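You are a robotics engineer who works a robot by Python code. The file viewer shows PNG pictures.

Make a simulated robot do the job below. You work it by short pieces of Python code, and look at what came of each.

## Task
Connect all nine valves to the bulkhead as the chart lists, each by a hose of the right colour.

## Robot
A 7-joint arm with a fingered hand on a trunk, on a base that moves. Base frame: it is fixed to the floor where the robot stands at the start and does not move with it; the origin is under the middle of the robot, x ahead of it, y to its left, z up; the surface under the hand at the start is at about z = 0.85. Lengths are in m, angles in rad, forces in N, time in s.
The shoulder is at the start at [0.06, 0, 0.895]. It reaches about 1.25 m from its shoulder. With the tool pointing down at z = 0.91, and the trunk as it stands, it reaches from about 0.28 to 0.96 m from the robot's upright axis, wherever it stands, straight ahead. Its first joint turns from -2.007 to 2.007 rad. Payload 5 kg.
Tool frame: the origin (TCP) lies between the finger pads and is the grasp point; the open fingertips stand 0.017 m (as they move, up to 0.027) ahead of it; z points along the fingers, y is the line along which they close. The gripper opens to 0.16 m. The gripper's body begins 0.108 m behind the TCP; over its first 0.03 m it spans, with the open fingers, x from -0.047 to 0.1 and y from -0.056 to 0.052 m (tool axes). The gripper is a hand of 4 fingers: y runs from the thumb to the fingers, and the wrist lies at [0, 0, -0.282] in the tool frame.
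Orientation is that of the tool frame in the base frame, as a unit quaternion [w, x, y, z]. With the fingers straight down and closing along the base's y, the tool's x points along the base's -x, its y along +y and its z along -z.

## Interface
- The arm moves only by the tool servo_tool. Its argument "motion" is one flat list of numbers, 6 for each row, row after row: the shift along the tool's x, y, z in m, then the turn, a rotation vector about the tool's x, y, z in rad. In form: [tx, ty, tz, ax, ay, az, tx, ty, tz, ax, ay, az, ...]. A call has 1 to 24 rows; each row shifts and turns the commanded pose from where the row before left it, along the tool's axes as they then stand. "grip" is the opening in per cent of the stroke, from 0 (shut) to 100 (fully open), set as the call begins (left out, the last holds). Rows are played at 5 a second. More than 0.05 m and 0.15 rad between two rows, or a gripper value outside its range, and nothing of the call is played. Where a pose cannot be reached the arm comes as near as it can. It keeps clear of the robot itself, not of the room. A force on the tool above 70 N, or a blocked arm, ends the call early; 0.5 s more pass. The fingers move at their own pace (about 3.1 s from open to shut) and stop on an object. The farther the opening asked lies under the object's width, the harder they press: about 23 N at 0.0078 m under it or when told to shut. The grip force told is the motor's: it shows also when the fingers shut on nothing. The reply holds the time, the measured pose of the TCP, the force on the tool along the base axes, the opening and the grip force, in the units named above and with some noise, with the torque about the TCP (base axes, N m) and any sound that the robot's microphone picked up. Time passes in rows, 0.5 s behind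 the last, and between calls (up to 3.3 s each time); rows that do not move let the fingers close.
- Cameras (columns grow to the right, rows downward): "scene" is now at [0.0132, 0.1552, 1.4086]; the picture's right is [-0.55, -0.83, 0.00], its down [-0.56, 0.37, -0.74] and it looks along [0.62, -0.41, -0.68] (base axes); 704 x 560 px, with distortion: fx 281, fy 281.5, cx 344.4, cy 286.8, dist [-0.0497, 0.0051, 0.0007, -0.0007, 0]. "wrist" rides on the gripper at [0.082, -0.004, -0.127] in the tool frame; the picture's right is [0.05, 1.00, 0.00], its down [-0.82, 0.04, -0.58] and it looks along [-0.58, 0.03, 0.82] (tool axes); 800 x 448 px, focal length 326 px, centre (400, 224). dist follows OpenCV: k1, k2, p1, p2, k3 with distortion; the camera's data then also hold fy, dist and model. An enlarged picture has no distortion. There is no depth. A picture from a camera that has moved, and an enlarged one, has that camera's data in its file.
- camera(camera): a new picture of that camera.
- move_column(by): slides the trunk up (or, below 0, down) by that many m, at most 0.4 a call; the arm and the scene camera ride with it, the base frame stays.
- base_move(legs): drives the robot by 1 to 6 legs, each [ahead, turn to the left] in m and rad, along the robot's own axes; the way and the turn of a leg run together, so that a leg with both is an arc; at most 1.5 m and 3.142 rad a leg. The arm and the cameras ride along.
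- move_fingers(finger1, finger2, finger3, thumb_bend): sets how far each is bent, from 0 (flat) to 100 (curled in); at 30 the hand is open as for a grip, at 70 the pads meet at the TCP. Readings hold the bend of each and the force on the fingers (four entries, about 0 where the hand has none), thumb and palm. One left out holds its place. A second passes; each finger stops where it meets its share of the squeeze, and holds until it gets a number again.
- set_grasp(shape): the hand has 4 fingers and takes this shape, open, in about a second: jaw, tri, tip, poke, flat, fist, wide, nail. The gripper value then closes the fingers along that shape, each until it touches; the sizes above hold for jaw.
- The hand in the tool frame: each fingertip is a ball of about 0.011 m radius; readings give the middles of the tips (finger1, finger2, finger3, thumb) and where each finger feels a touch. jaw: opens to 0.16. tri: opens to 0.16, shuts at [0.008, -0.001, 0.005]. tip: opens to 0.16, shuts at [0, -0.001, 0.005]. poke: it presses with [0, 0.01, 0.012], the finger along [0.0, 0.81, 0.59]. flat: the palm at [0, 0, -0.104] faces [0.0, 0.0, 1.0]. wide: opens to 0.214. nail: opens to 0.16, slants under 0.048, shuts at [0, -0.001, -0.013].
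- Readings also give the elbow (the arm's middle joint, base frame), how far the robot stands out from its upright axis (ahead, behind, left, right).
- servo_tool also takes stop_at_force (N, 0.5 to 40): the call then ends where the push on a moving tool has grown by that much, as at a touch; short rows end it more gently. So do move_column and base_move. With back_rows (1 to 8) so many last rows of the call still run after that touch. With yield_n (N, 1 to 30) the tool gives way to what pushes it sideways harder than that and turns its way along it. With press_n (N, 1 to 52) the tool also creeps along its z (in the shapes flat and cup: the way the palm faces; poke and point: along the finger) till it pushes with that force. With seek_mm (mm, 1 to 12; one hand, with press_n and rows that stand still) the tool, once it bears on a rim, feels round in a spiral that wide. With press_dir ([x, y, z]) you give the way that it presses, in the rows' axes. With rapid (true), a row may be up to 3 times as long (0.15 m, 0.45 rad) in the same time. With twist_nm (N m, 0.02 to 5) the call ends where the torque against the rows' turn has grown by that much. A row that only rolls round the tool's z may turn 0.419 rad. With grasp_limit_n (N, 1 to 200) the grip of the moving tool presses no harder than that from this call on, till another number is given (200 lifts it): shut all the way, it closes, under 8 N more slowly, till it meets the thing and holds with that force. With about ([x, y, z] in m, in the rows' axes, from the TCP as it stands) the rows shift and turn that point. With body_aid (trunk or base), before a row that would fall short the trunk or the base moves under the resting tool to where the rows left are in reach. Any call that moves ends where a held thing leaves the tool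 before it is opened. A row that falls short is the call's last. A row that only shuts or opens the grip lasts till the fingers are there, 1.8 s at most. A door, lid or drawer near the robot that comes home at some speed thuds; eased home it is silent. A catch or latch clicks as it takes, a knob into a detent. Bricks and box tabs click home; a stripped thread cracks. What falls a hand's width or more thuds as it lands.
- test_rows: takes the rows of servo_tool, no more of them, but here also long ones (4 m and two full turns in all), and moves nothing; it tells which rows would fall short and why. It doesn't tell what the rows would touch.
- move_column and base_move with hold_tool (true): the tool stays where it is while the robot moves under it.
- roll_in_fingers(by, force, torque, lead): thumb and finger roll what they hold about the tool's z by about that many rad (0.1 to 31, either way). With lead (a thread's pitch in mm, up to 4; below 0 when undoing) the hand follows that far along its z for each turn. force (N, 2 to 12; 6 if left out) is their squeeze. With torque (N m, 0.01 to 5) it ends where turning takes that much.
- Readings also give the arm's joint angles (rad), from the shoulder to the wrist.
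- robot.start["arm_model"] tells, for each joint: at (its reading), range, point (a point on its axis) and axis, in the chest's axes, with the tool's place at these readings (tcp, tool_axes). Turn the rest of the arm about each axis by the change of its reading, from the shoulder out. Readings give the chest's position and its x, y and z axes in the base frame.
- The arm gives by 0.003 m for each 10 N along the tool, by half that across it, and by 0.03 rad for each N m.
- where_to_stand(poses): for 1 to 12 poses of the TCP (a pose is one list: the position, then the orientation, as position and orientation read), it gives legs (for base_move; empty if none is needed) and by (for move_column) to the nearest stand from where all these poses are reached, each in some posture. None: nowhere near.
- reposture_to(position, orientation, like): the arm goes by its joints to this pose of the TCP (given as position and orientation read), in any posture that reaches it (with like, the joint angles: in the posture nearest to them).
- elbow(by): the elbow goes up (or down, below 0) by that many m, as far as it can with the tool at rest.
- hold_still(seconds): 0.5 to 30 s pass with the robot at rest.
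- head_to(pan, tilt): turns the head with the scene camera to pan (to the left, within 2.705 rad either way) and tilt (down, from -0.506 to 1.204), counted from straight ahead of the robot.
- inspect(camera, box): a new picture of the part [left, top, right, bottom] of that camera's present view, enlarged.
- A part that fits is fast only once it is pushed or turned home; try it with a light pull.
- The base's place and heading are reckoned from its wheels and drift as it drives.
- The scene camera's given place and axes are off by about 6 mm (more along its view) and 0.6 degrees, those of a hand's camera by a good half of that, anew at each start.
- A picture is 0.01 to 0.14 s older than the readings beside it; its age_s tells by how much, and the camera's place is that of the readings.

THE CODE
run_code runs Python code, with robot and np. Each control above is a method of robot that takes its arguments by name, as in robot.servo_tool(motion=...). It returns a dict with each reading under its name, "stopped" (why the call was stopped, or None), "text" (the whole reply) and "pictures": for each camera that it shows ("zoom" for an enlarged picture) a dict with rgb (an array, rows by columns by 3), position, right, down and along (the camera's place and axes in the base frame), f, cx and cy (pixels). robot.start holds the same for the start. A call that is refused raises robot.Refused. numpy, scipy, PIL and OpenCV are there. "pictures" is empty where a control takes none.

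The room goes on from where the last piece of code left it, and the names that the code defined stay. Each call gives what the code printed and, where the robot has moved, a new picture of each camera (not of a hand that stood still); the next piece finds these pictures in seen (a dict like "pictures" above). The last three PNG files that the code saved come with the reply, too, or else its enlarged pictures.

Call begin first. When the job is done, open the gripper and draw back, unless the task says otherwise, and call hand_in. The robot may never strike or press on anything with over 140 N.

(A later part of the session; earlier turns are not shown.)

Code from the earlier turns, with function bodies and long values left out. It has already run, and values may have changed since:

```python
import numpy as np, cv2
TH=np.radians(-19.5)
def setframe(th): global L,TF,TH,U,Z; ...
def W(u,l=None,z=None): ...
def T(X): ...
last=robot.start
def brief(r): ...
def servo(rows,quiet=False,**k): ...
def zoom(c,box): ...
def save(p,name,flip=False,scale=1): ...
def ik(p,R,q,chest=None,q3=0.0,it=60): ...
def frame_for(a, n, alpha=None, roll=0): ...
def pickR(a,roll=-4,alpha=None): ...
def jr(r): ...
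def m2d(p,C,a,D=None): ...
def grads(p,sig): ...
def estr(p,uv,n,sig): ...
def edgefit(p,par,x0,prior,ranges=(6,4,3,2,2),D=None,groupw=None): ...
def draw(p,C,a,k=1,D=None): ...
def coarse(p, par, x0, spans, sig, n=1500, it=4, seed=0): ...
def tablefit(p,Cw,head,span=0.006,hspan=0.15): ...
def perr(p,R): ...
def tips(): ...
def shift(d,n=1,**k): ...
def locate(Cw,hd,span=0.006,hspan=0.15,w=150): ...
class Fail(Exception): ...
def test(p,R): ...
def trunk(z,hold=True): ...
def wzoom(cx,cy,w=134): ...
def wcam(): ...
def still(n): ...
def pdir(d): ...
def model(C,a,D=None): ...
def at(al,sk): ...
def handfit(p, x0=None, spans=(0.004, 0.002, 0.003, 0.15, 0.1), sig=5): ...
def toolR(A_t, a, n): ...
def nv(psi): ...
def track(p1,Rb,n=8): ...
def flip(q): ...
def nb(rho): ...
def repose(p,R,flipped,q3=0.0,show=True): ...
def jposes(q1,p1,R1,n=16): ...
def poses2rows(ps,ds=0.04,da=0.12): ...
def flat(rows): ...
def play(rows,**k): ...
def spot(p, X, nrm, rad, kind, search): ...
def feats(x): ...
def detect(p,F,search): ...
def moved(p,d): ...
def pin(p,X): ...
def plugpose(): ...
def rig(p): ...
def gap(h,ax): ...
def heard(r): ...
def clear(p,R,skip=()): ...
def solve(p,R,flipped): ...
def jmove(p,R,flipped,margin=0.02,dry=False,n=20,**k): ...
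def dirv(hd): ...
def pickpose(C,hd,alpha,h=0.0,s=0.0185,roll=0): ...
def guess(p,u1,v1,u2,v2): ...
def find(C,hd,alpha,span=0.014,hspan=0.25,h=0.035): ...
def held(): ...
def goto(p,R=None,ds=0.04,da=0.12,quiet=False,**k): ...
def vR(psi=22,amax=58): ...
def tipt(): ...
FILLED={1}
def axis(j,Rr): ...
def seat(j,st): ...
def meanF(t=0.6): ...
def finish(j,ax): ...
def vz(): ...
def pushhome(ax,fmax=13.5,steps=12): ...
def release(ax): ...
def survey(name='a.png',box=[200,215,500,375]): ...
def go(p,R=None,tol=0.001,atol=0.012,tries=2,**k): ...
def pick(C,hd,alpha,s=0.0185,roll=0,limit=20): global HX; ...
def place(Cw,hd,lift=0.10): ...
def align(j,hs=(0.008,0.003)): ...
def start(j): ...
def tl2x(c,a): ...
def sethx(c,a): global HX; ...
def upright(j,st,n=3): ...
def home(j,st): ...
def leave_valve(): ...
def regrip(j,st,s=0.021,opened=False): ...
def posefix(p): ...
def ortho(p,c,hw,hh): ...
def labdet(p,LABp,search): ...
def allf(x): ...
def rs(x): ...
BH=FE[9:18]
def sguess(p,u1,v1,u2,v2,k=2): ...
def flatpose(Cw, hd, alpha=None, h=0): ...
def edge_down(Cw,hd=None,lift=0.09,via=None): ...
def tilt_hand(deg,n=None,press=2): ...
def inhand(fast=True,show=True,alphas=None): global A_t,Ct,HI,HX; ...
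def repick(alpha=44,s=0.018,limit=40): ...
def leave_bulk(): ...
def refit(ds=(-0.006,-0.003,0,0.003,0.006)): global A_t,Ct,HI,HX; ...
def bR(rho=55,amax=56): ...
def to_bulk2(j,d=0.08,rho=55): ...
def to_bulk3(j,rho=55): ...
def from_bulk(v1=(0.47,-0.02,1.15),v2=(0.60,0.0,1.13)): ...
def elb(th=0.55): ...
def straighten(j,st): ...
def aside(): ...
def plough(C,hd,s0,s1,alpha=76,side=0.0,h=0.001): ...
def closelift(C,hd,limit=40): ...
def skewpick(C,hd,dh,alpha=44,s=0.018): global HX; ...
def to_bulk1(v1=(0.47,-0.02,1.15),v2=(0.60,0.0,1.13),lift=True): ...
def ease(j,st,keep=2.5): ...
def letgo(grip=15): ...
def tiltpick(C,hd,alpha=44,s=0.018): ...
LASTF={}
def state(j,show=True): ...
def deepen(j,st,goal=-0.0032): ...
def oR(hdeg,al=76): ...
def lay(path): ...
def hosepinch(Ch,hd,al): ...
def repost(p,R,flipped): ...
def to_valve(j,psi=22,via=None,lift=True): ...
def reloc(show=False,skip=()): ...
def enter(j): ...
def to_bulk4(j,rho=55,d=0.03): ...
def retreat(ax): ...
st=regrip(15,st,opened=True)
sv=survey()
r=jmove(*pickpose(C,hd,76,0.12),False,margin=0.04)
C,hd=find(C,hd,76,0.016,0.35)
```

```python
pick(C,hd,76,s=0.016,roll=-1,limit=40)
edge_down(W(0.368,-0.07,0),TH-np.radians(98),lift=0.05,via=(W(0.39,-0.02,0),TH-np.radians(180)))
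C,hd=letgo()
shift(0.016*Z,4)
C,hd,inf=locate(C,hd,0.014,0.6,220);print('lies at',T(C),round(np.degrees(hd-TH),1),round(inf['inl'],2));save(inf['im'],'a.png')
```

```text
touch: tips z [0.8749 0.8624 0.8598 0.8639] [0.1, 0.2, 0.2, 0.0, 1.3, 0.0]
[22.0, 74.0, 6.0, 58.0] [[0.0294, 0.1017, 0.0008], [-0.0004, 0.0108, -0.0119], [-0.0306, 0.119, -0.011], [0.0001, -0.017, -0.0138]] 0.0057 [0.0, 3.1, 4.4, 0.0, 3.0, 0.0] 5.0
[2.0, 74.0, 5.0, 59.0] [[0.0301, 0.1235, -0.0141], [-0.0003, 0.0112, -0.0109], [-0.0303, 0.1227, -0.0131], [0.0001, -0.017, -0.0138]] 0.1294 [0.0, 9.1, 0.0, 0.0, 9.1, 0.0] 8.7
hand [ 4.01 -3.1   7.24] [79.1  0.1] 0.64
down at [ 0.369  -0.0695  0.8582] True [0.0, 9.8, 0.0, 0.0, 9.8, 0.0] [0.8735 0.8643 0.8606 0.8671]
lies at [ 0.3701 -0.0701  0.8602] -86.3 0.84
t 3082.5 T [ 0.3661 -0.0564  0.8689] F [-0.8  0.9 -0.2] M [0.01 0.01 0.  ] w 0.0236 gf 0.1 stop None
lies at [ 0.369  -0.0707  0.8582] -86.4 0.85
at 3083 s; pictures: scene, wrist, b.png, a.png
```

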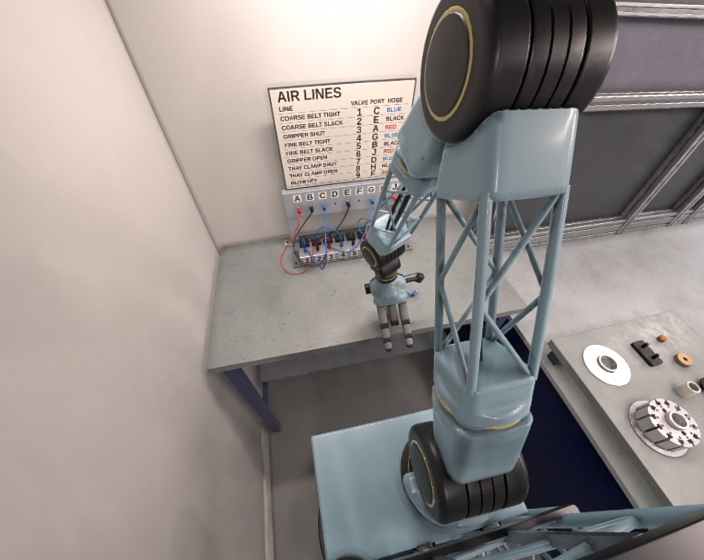

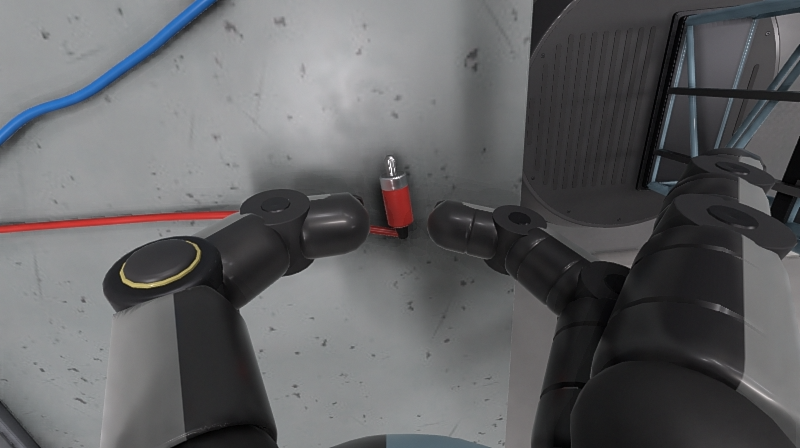

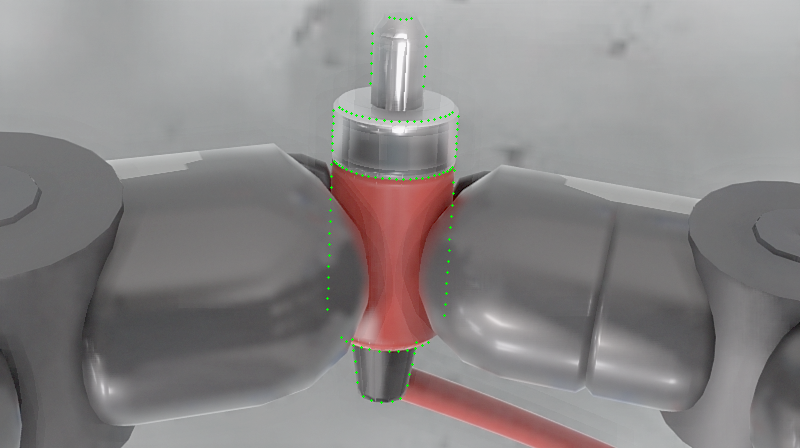

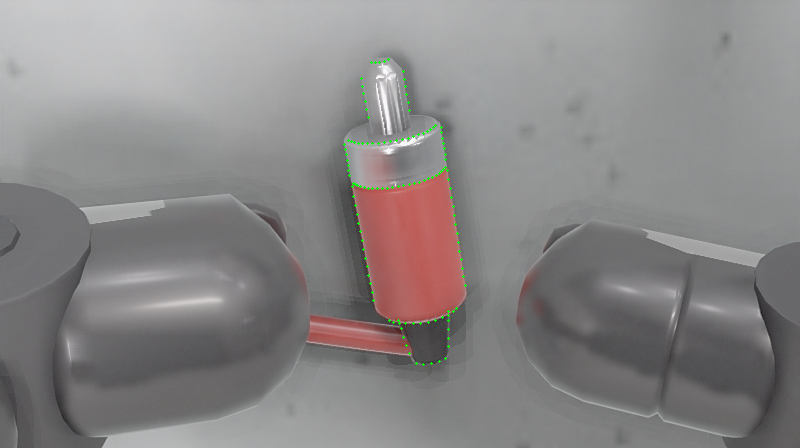

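```python
tiltpick(C,hd,41,0.0185)
```

```text
skew 0
touch: tips z [0.8872 0.8634 0.8426 0.8658] [0.1, 0.1, 0.0, 0.0, 0.0, 0.0]
[22.0, 74.0, 23.0, 58.0] [[0.0296, 0.1014, 0.0009], [-0.0002, 0.0116, -0.0112], [-0.0302, 0.1, 0.0028], [-0.0008, -0.018, -0.0137]] 0.0063 [0.1, 5.0, 0.1, 0.0, 3.1, 0.0] 4.8
[2.0, 74.0, 2.0, 59.0] [[0.0297, 0.1242, -0.0139], [-0.0002, 0.0116, -0.0112], [-0.0294, 0.1238, -0.0138], [0.0001, -0.0181, -0.0129]] 0.1294 [0.0, 9.2, 0.0, 0.0, 9.1, 0.1] 9.1
hand [-1.58 -3.43  8.28] [44.4 -2.4] 0.55
at 3095 s; pictures: scene, wrist, b.png
```

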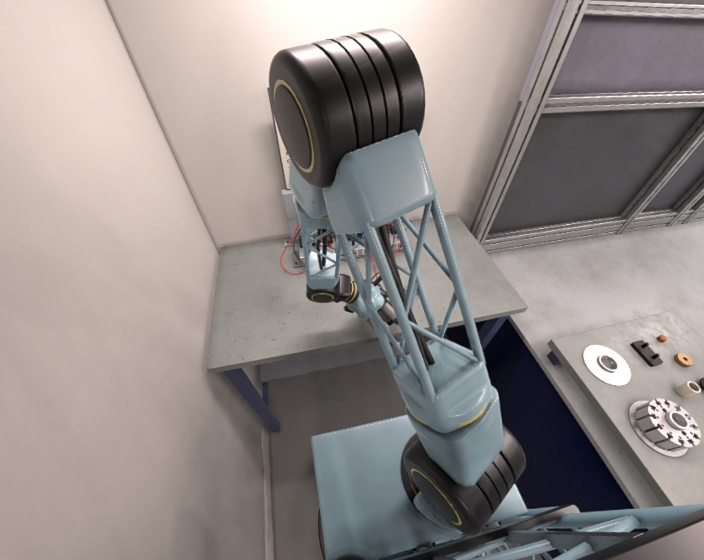

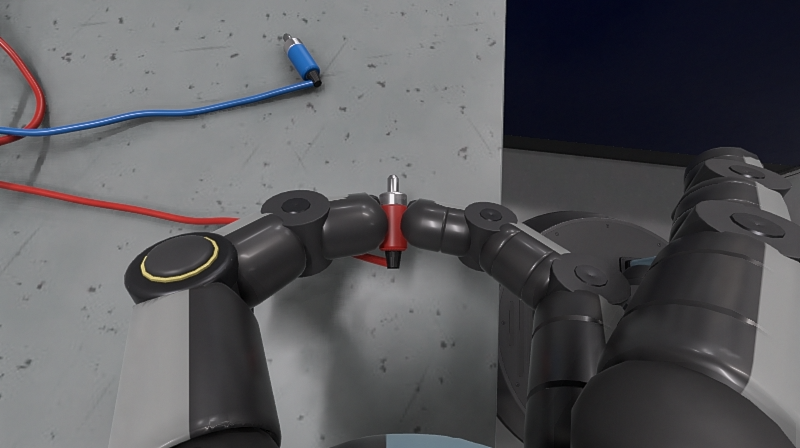

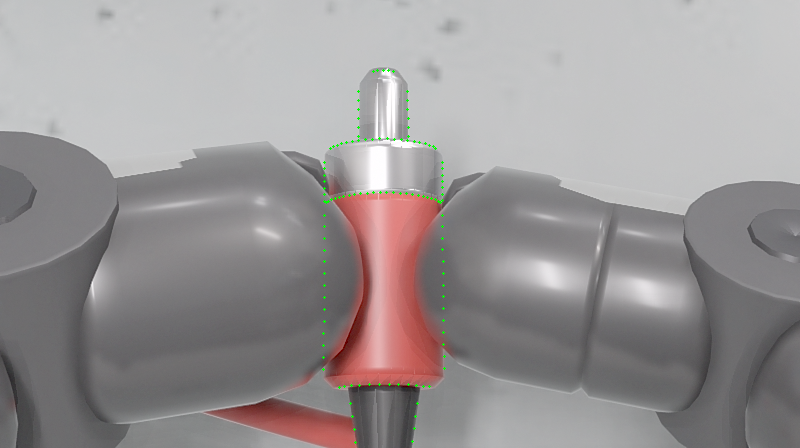

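```python
to_bulk1(v1=(0.48,-0.07,1.13),v2=(0.60,-0.04,1.13))
brief(last)
save(zoom('scene',[320,190,440,300]),'b.png')
save(wzoom(200,150,400),'a.png')
```

```text
hand [-1.31 -3.58  8.53] [48. -1.] 0.67
t 3116.7 T [ 0.6004 -0.0409  1.1293] F [-0.2  0.   0.2] M [-0.   -0.02 -0.01] w 0.1309 gf 9.2 stop None
at 3117 s; pictures: scene, wrist, b.png, a.png
```

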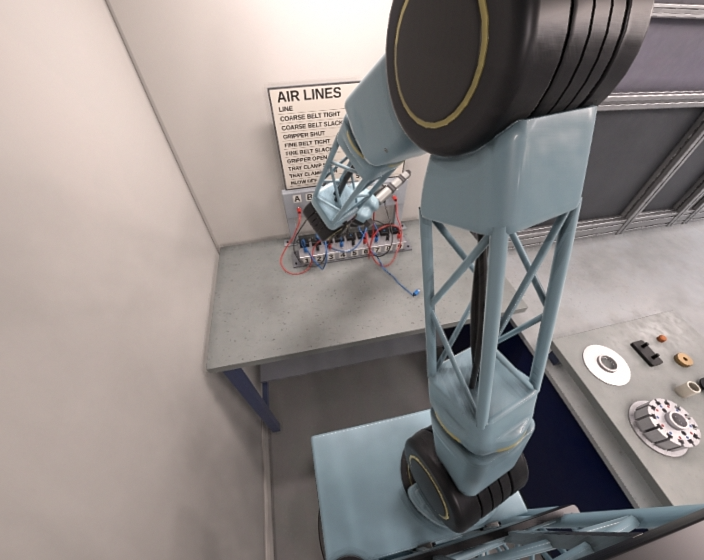

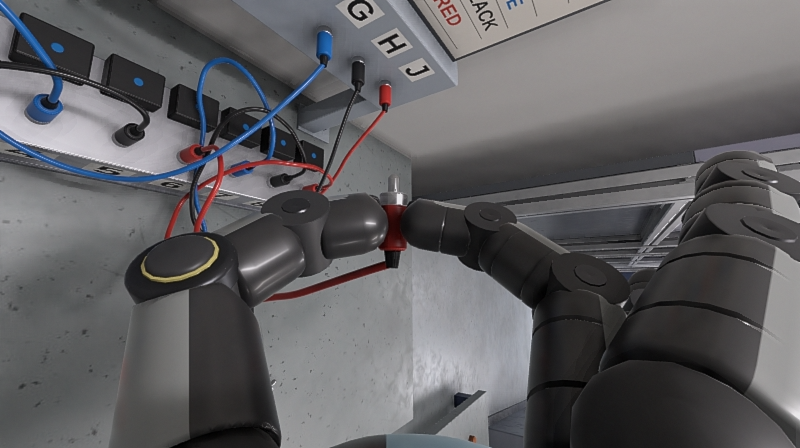

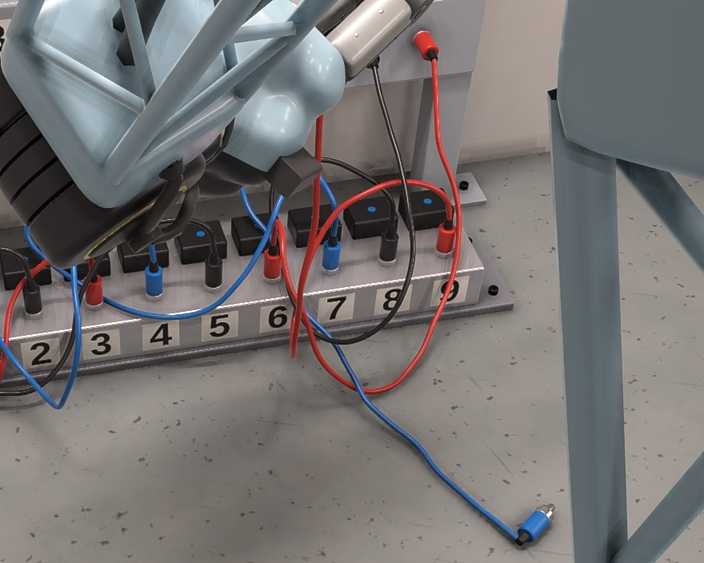

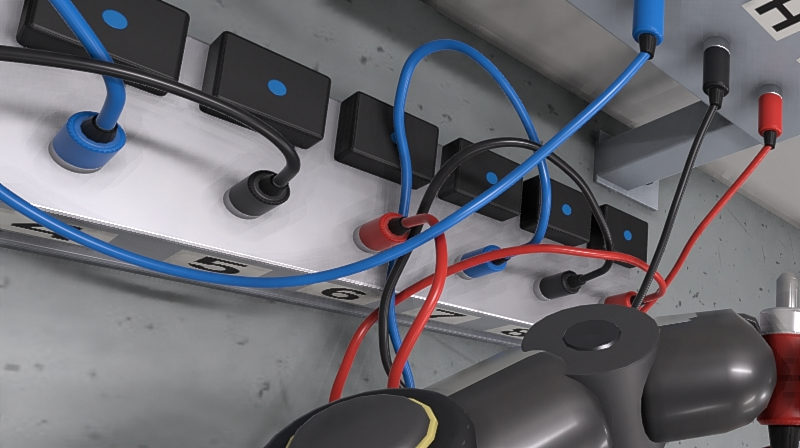

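```python
to_bulk2(14,rho=58)
inhand();Rb=bR(58)
r=go(BH[5]+0.003*L-0.035*U-Rb@tipt(),Rb,tol=0.002,atol=0.02,stop_at_force=4);brief(r)
F,Rr,p=reloc(True,FILLED);LASTF[14]=(F,Rr)
```

```text
clear (0.0019, 'panel', 3)
  q [-0.24  0.57 -0.02  2.    1.3  -0.91 -0.2 ] []
hand [-1.34 -3.59  8.44] [48.  -1.1] 0.62
t 3127.4 T [ 0.7332 -0.048   1.0239] F [-0.4  0.   1. ] M [-0.01  0.02  0.  ] w 0.1309 gf 9.0 stop None
reloc [14, 21, 22, 41, 42, 43] rms 0.03 d [-0.9 -2.9 -0.9] [0.01 0.09 0.28] sd [0.41 0.27 0.25]
at 3128 s; pictures: scene, wrist, 2988_zoom.png
```

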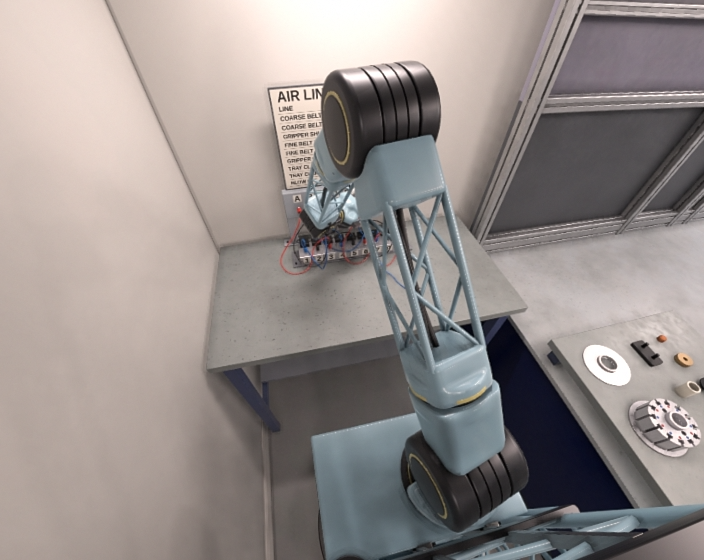

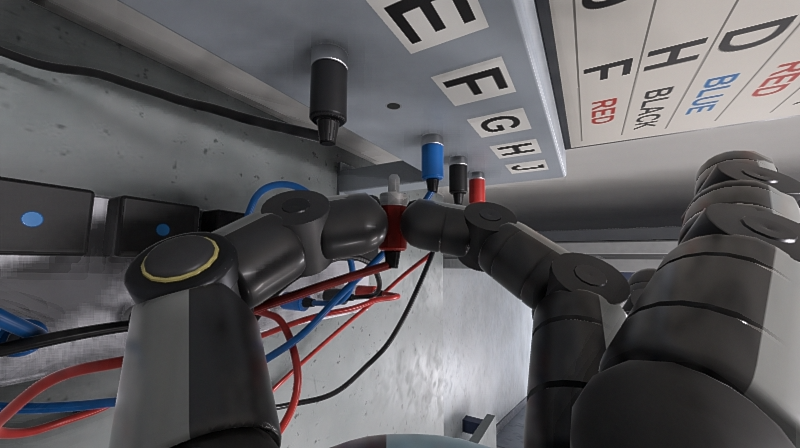

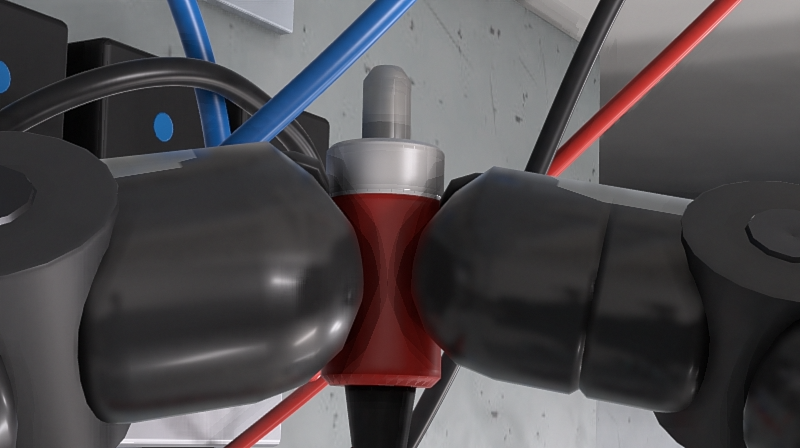

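```python
inhand();Rb=bR(58)
r=go(F[14]-0.014*U-Rb@tipt(),Rb,tol=0.002,atol=0.02,stop_at_force=4);brief(r);print(r['finger forces'])
F,Rr,p=reloc(True,FILLED);LASTF[14]=(F,Rr)
st=state(14)
save(wzoom(360,195,280),'a.png')
```

```text
hand [-1.3  -3.6   8.56] [48.3 -1.1] 0.6
t 3129.8 T [ 0.7529 -0.0469  1.0231] F [-0.4  0.  -0.2] M [-0.03 -0.03  0.01] w 0.1309 gf 9.1 stop None
[0.0, 9.1, 0.0, 0.0, 9.1, 0.1]
reloc [12, 14, 21, 26, 40, 41, 42, 43] rms 0.05 d [ 0.4 -4.  -0.5] [-0.07  0.27  0.38] sd [0.13 0.09 0.08]
  h 13.7 lat [-0.  -0.  -0.8] tilt 0.4 alpha 48.2 inl 0.66 sd 0.1
at 3131 s; pictures: scene, wrist, a.png
```

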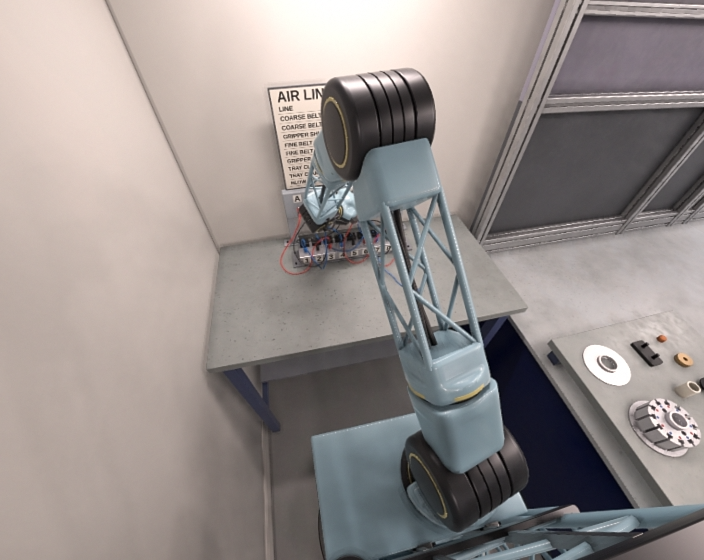

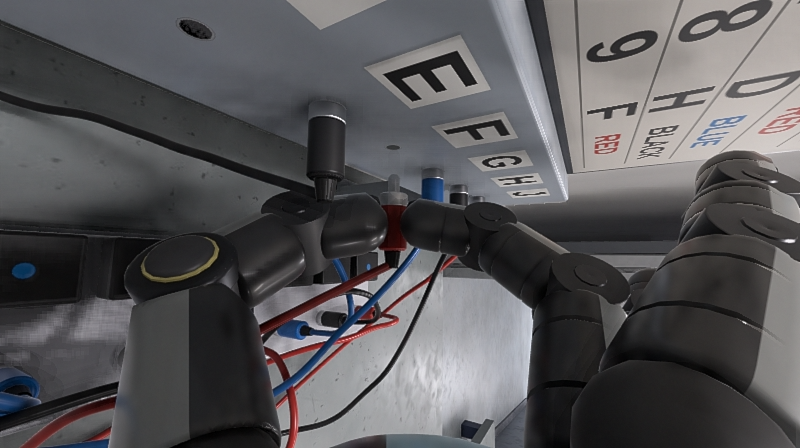

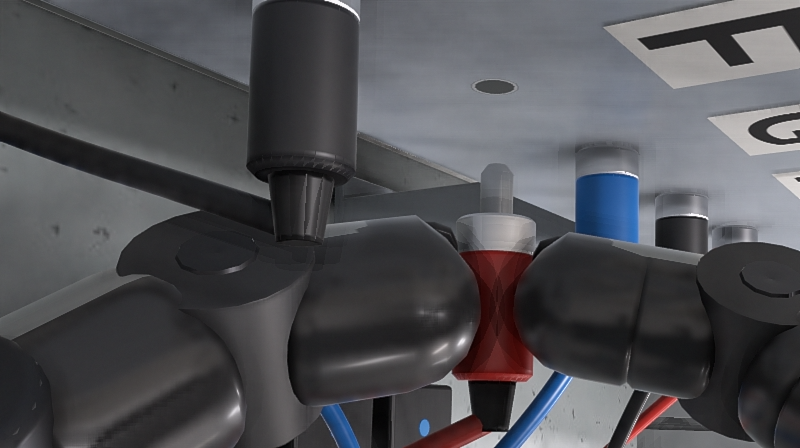

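```python
st=align(14);print(T(meanF()).round(1),last['finger forces'])
st=enter(14)
print(last['finger forces'],last.get('touch'))
save(wzoom(360,195,280),'a.png')
```

```text
h 13.7 lat [-0.  -0.1 -0.8] tilt 0.4 alpha 48.3 inl 0.65 sd 0.1
  h 8.1 lat [-0.   0.6 -1.8] tilt 0.4 alpha 48.3 inl 0.65 sd 0.2
  h 2.4 lat [-0.   0.3 -0.5] tilt 0.4 alpha 48.2 inl 0.61 sd 0.1
[-0.1 -0.3 -0.3] [0.0, 9.0, 0.0, 0.0, 9.1, 0.1]
  h 2.4 lat [-0.   0.2 -0.5] tilt 0.5 alpha 48.3 inl 0.64 sd 0.1
  h -1.8 lat [0.  0.1 0.1] tilt 1.0 alpha 47.3 inl 0.59 sd 0.1
[ 0.9 -0.8  0.8]
[0.0, 9.3, 0.1, 0.0, 8.7, 0.0] [None, [-0.0015, 0.0032, -0.0028], None, [-0.0016, -0.0094, -0.0021]]
at 3138 s; pictures: scene, wrist, a.png
```

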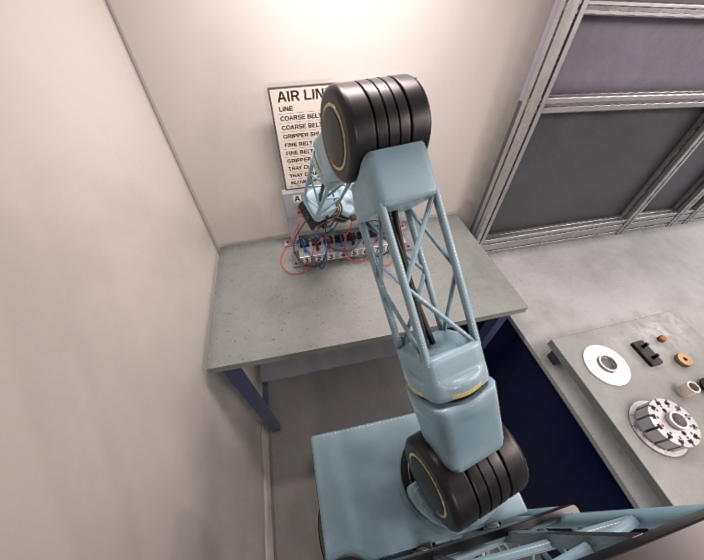

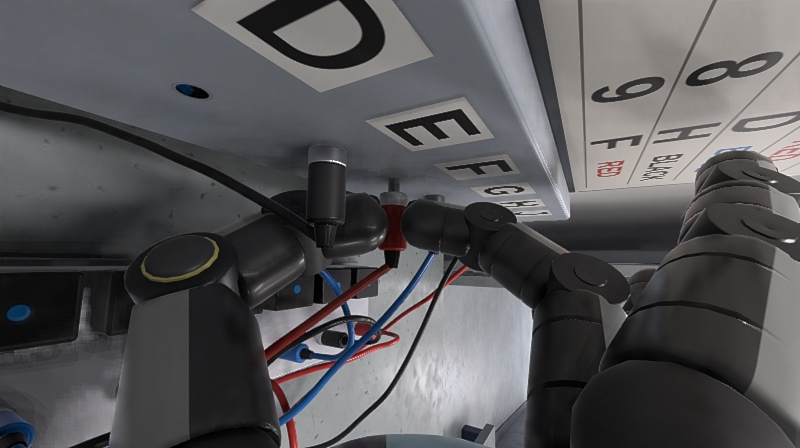

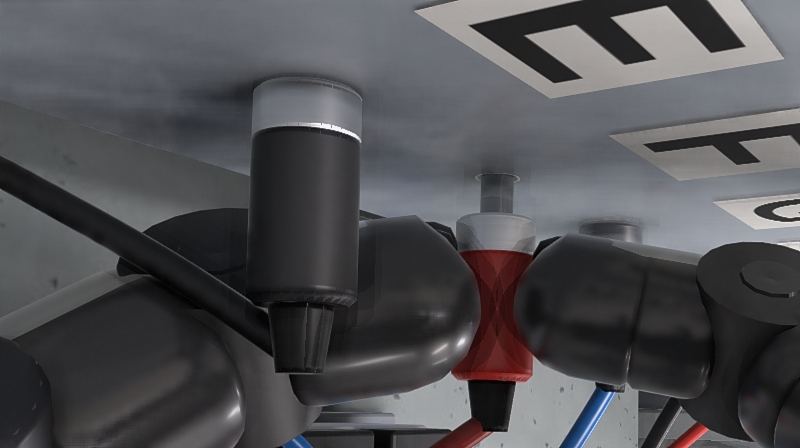

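```python
st=deepen(14,st)
print(last['finger forces'])
if st['h']<-0.003 and st['tilt']<4:
    st=ease(14,st)
    st=regrip(14,st,opened=True)
save(wzoom(380,205,240),'a.png',True)
```

```text
h -1.8 lat [0.  0.3 0.1] tilt 1.3 alpha 47.1 inl 0.61 sd 0.1
   F [-2.3  0.2  0.9] slip 0.1
  h -3.1 lat [0.  0.4 0.3] tilt 1.8 alpha 49.3 inl 0.62 sd 0.1
   F [-3.2  0.4 -0.8] slip 0.6
  h -3.7 lat [0.  0.6 0.2] tilt 4.2 alpha 52.1 inl 0.60 sd 0.1
   F [-2.6  1.1 -0.4] slip 1.2
  h -3.7 lat [0.  0.5 0.2] tilt 3.5 alpha 51.5 inl 0.58 sd 0.1
   F [-2.5 -0.5 -1.3] slip 1.1
  h -3.6 lat [0.  0.5 0.2] tilt 2.5 alpha 45.6 inl 0.54 sd 0.1
   F [-6.1  0.4 -1.7] slip 1.2
[0.1, 9.4, 0.1, 0.0, 10.8, 0.0]
  h -3.6 lat [ 0.  -0.1  0. ] tilt 4.9 alpha 44.1 inl 0.78 sd 0.1
  h -3.5 lat [-0.  -0.  -0.1] tilt 5.1 alpha 43.9 inl 0.81 sd 0.1
  h -3.5 lat [-0.  -0.3 -0.3] tilt 4.9 alpha 44.2 inl 0.79 sd 0.2
   [0.0, 19.0, 0.1, 0.0, 19.7, 0.1] [None, [0.0003, 0.0051, -0.0106], None, [0.0005, -0.008, -0.0109]] [-2.7 -0.   0.4]
  h -3.5 lat [-0.  -0.3 -0.2] tilt 3.5 alpha 44.7 inl 0.65 sd 0.2
at 3153 s; pictures: scene, wrist, b.png, a.png
```

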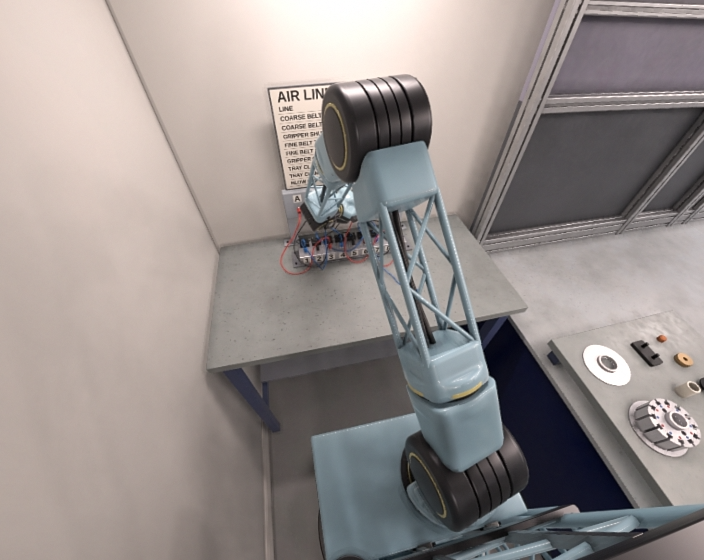

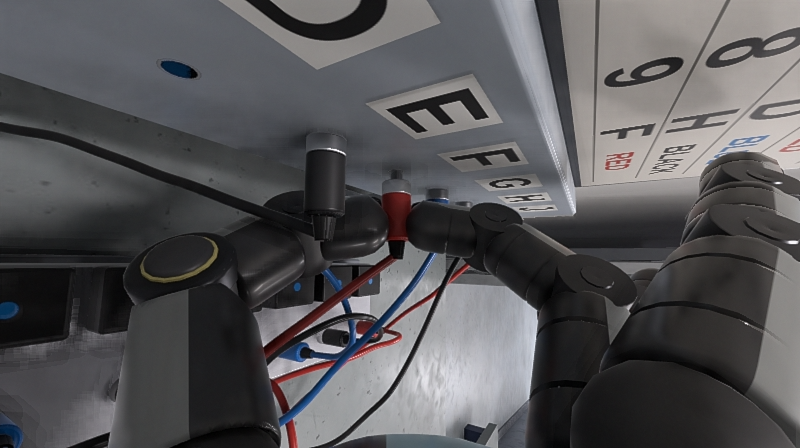

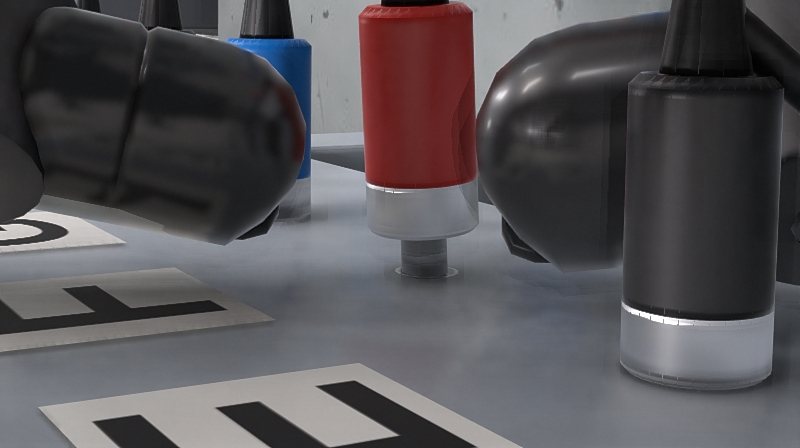

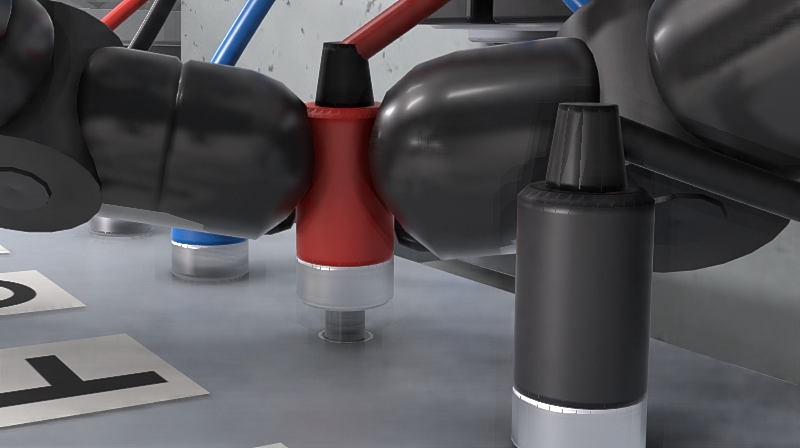

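```python
RET=[(0.005,0.02),(0.008,0.022),(0.045,0.035)]
home(14,st)
print(FILLED)
```

```text
h -3.6 lat [0.  0.  0.1] tilt 3.2 alpha 44.8 inl 0.65 sd 0.2
   F [-5.2  1.   1.7] []
  h -3.6 lat [0.  0.2 0.1] tilt 1.0 alpha 47.0 inl 0.72 sd 0.2
   F [-2.7  1.6  1.1] []
   push [-9.4  2.6  2.8] [];   push [-9.1  0.7  0.8] [];   push [-11.9   2.1  -0.2] ['heard: snap'];   push [-14.9   1.2   0.4] [];
  h -9.4 lat [ 0.  -0.1 -0. ] tilt 0.4 alpha 48.0 inl 0.72 sd 0.1
t 3163.7 T [ 0.7519 -0.0516  1.0189] F [ 0.5  0.4 -1. ] M [-0.02 -0.03 -0.02] w 0.0186 gf 0.1 stop None
[]
t 3165.2 T [ 0.7298 -0.0442  1.0239] F [-0.1  0.8  0.3] M [0.03 0.01 0.03] w 0.0186 gf 0.0 stop None
[]
t 3168.2 T [ 0.6955 -0.0051  1.0463] F [-0.7 -0.1 -0.2] M [0.01 0.03 0.04] w 0.0186 gf 0.1 stop None
[]
{0, 1, 2, 3, 4, 5, 6, 7, 8, 9, 10, 11, 13, 14, 15, 16, 17}
at 3168 s; pictures: scene, wrist, a.png
```

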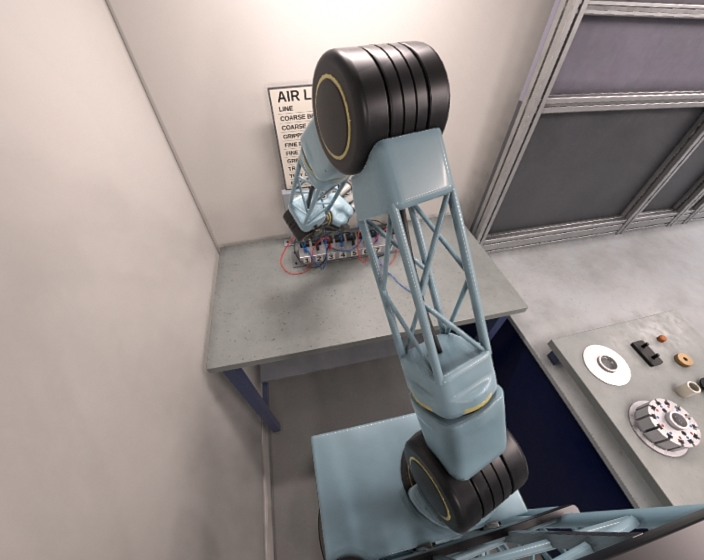

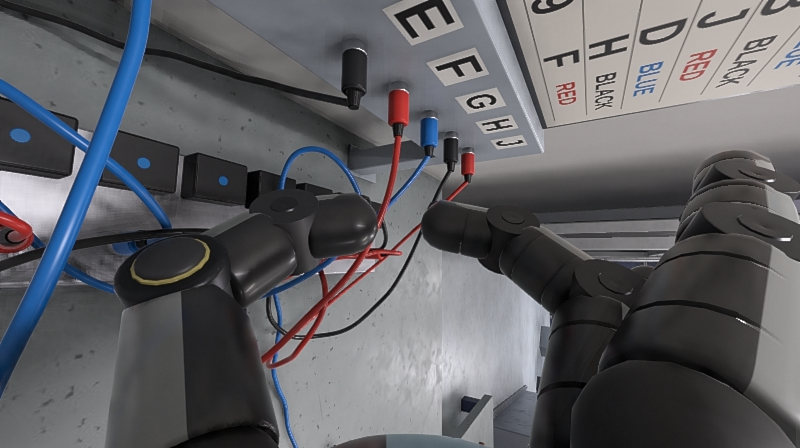

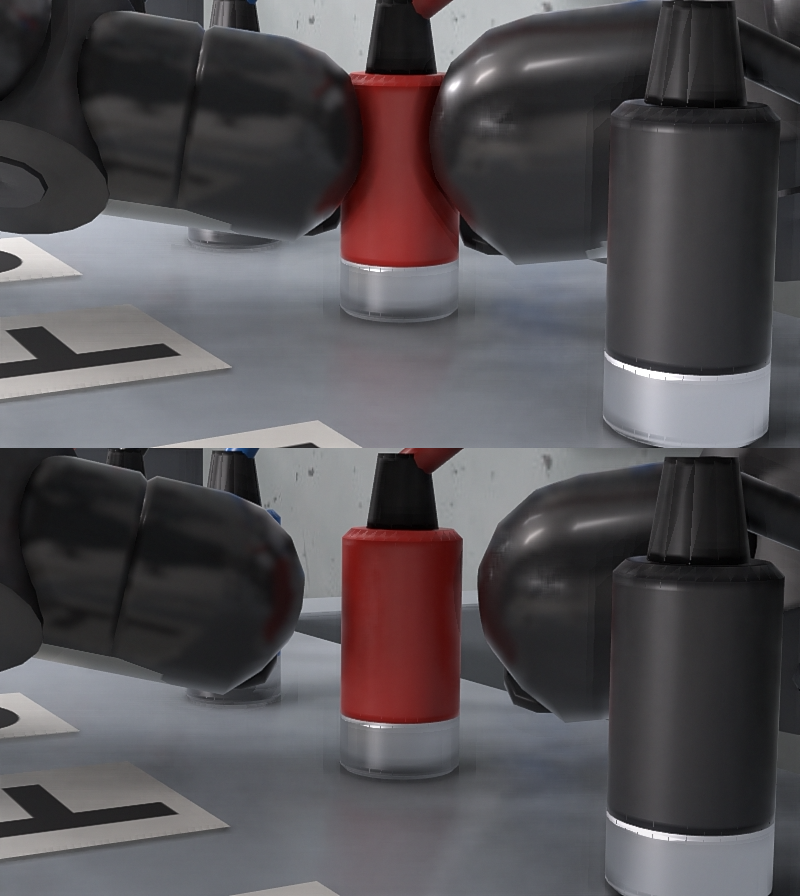

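```python
i0=wzoom(370,240,220)['rgb']
r=shift(0.02*Z-0.01*U,4,stop_at_force=3)
i1=wzoom(370,240,220)['rgb']
save(np.vstack([i0,i1]),'a.png')
```

```text
t 3169.6 T [ 0.6857 -0.0036  1.067 ] F [0.7 0.6 1. ] M [ 0.    0.04 -0.01] w 0.0186 gf 0.2 stop None
at 3170 s; pictures: scene, wrist, a.png
```

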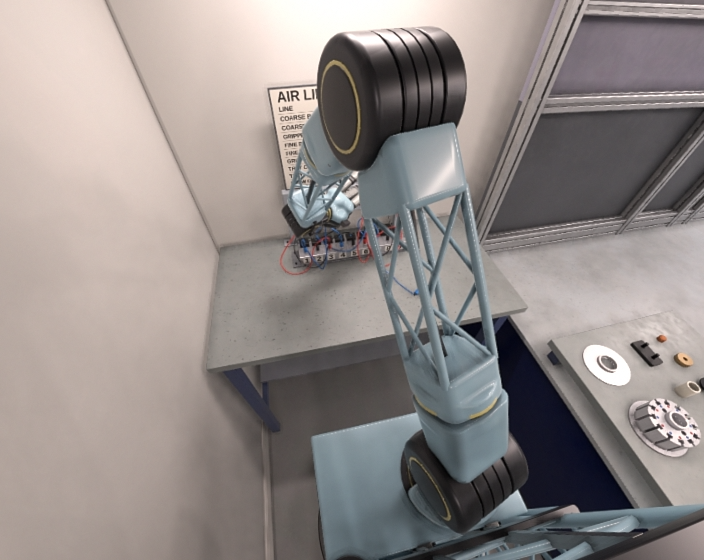

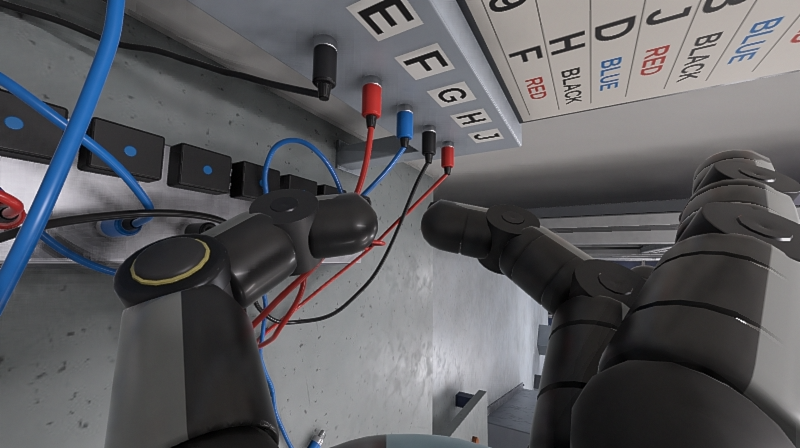

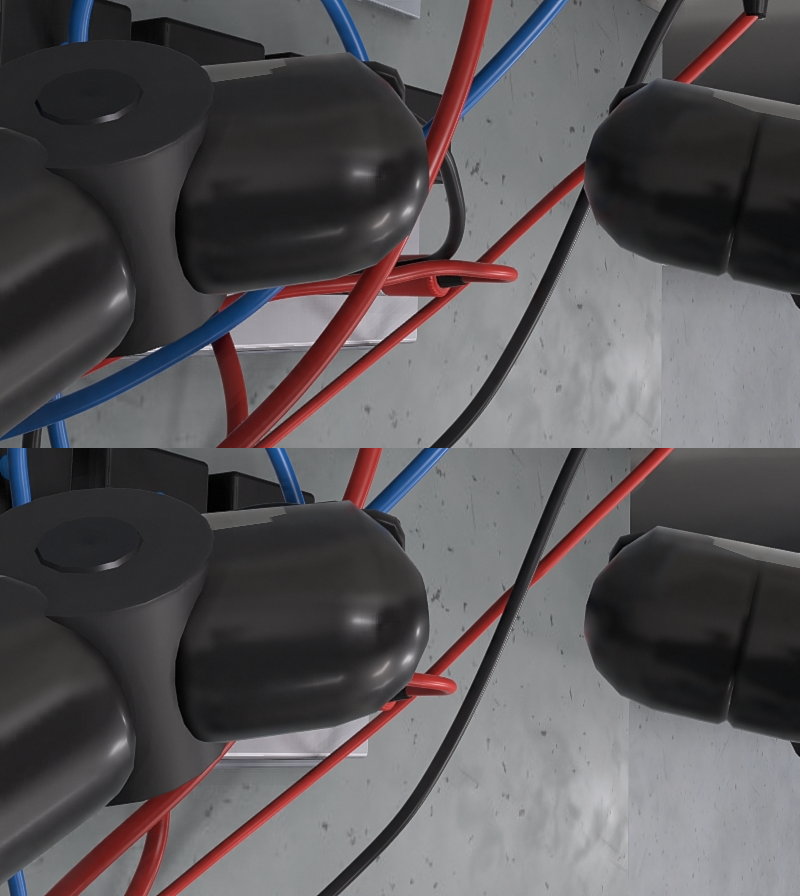

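```python
servo(still(1),grip=16)
from_bulk(v1=(0.47,-0.06,1.14),v2=(0.60,-0.02,1.13));elb();aside();sv=survey()
save(zoom('scene',[335,195,425,275]),'b.png')
```

```text
t 3170.2 T [ 0.6856 -0.0037  1.0671] F [ 0.8 -0.2  0.6] M [-0.02 -0.01  0.01] w 0.0236 gf 0.0 stop None
  q [ 0.15  0.44 -0.34  1.85 -0.79  0.95 -2.75] []
at 3191 s; pictures: scene, wrist, a.png, b.png
```

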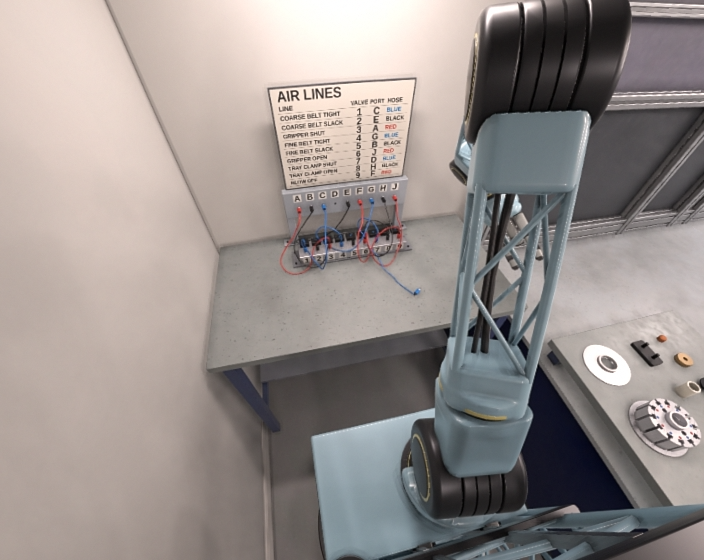

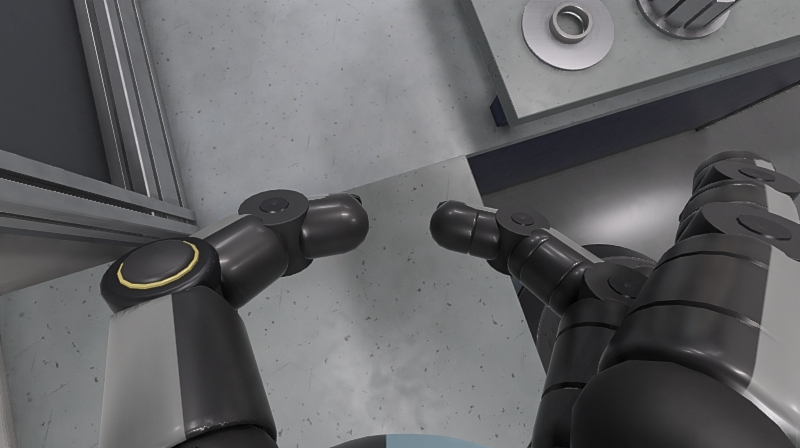

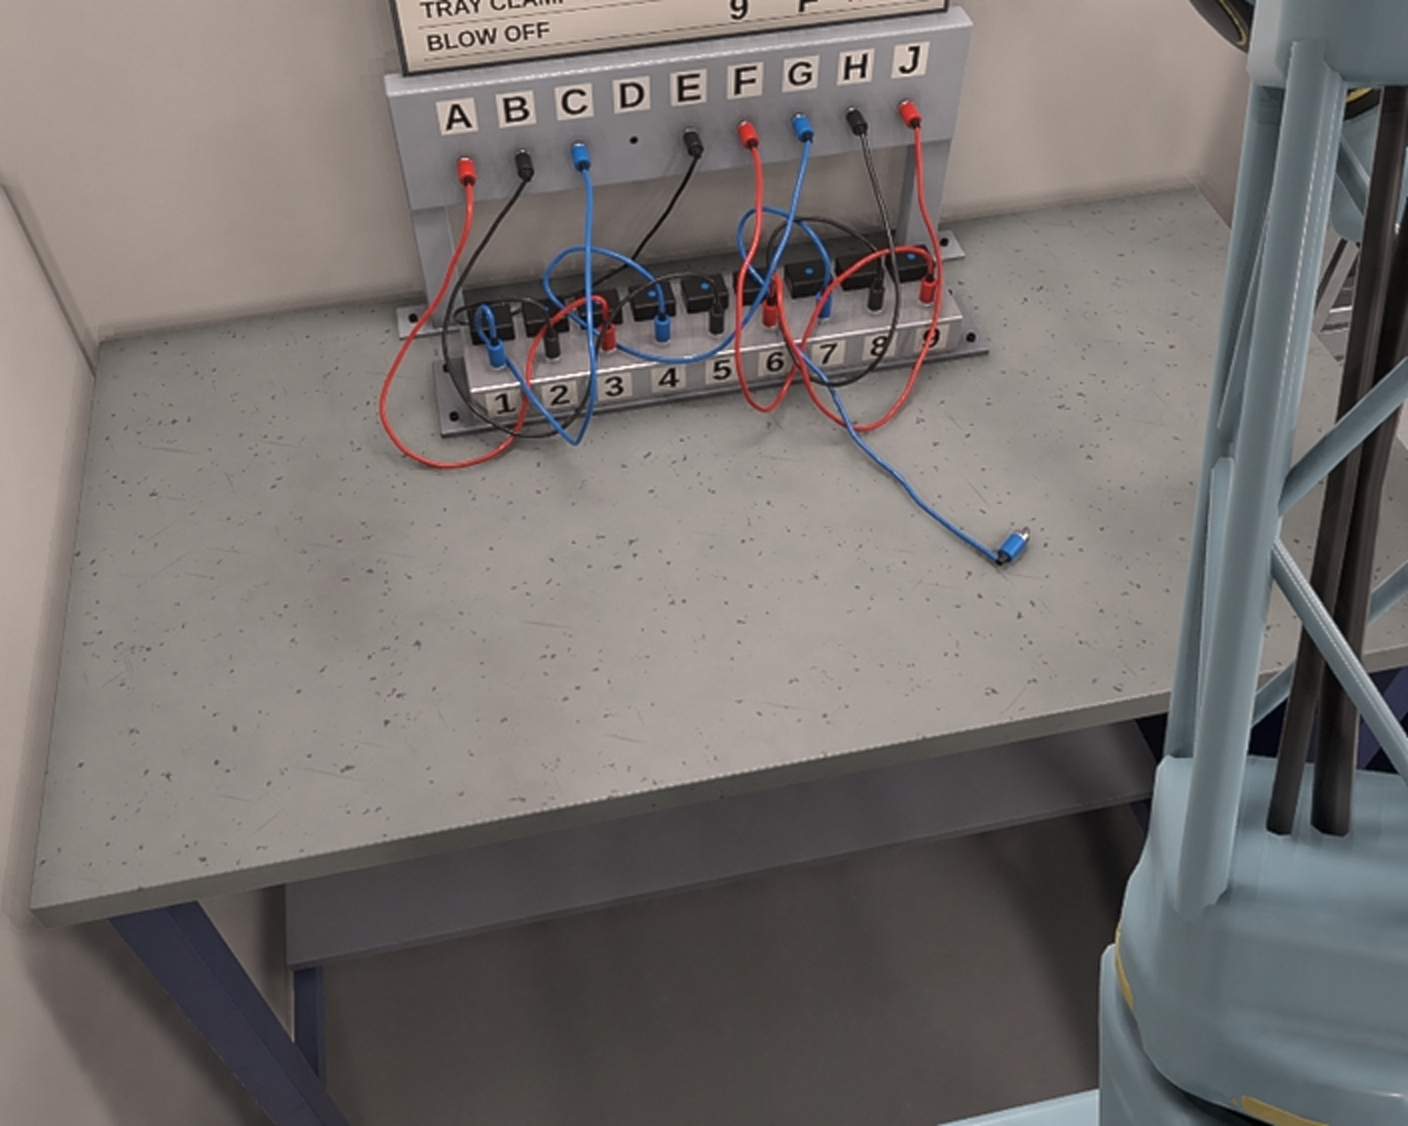

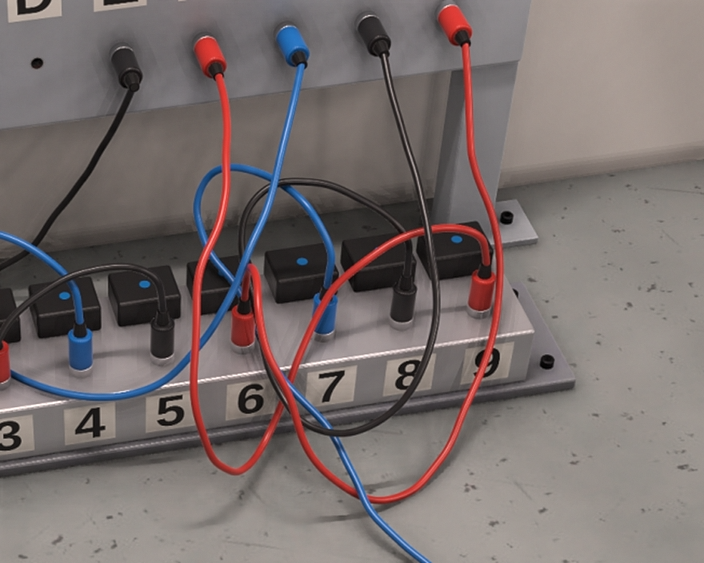

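```python
C,hd=sguess(sv,1022,537,1001,560)
for al in (76,65,-76):
    print(al,solve(*pickpose(C,hd,al,0.03),False).round(2))
r=jmove(*pickpose(C,hd,-76,0.12),False,margin=0.04);jr(r);elb()
C,hd=find(C,hd,-76,0.016,0.35)
```

```text
guess [ 0.4522 -0.1944  0.8565] -52
76 [ 0.26  0.41  0.    2.24 -0.47  0.33  2.66]
65 [ 0.2   0.4   0.    2.33 -1.33  0.29 -2.72]
-76 [ 0.25  0.42  0.    2.23 -0.47  0.33 -0.48]
  q [-0.16  0.29 -0.47  2.18 -0.02  0.51 -0.92] []
found [ 0.4505 -0.1845  0.857 ] -51.2 0.65
at 3198 s; pictures: scene, wrist, a.png
```

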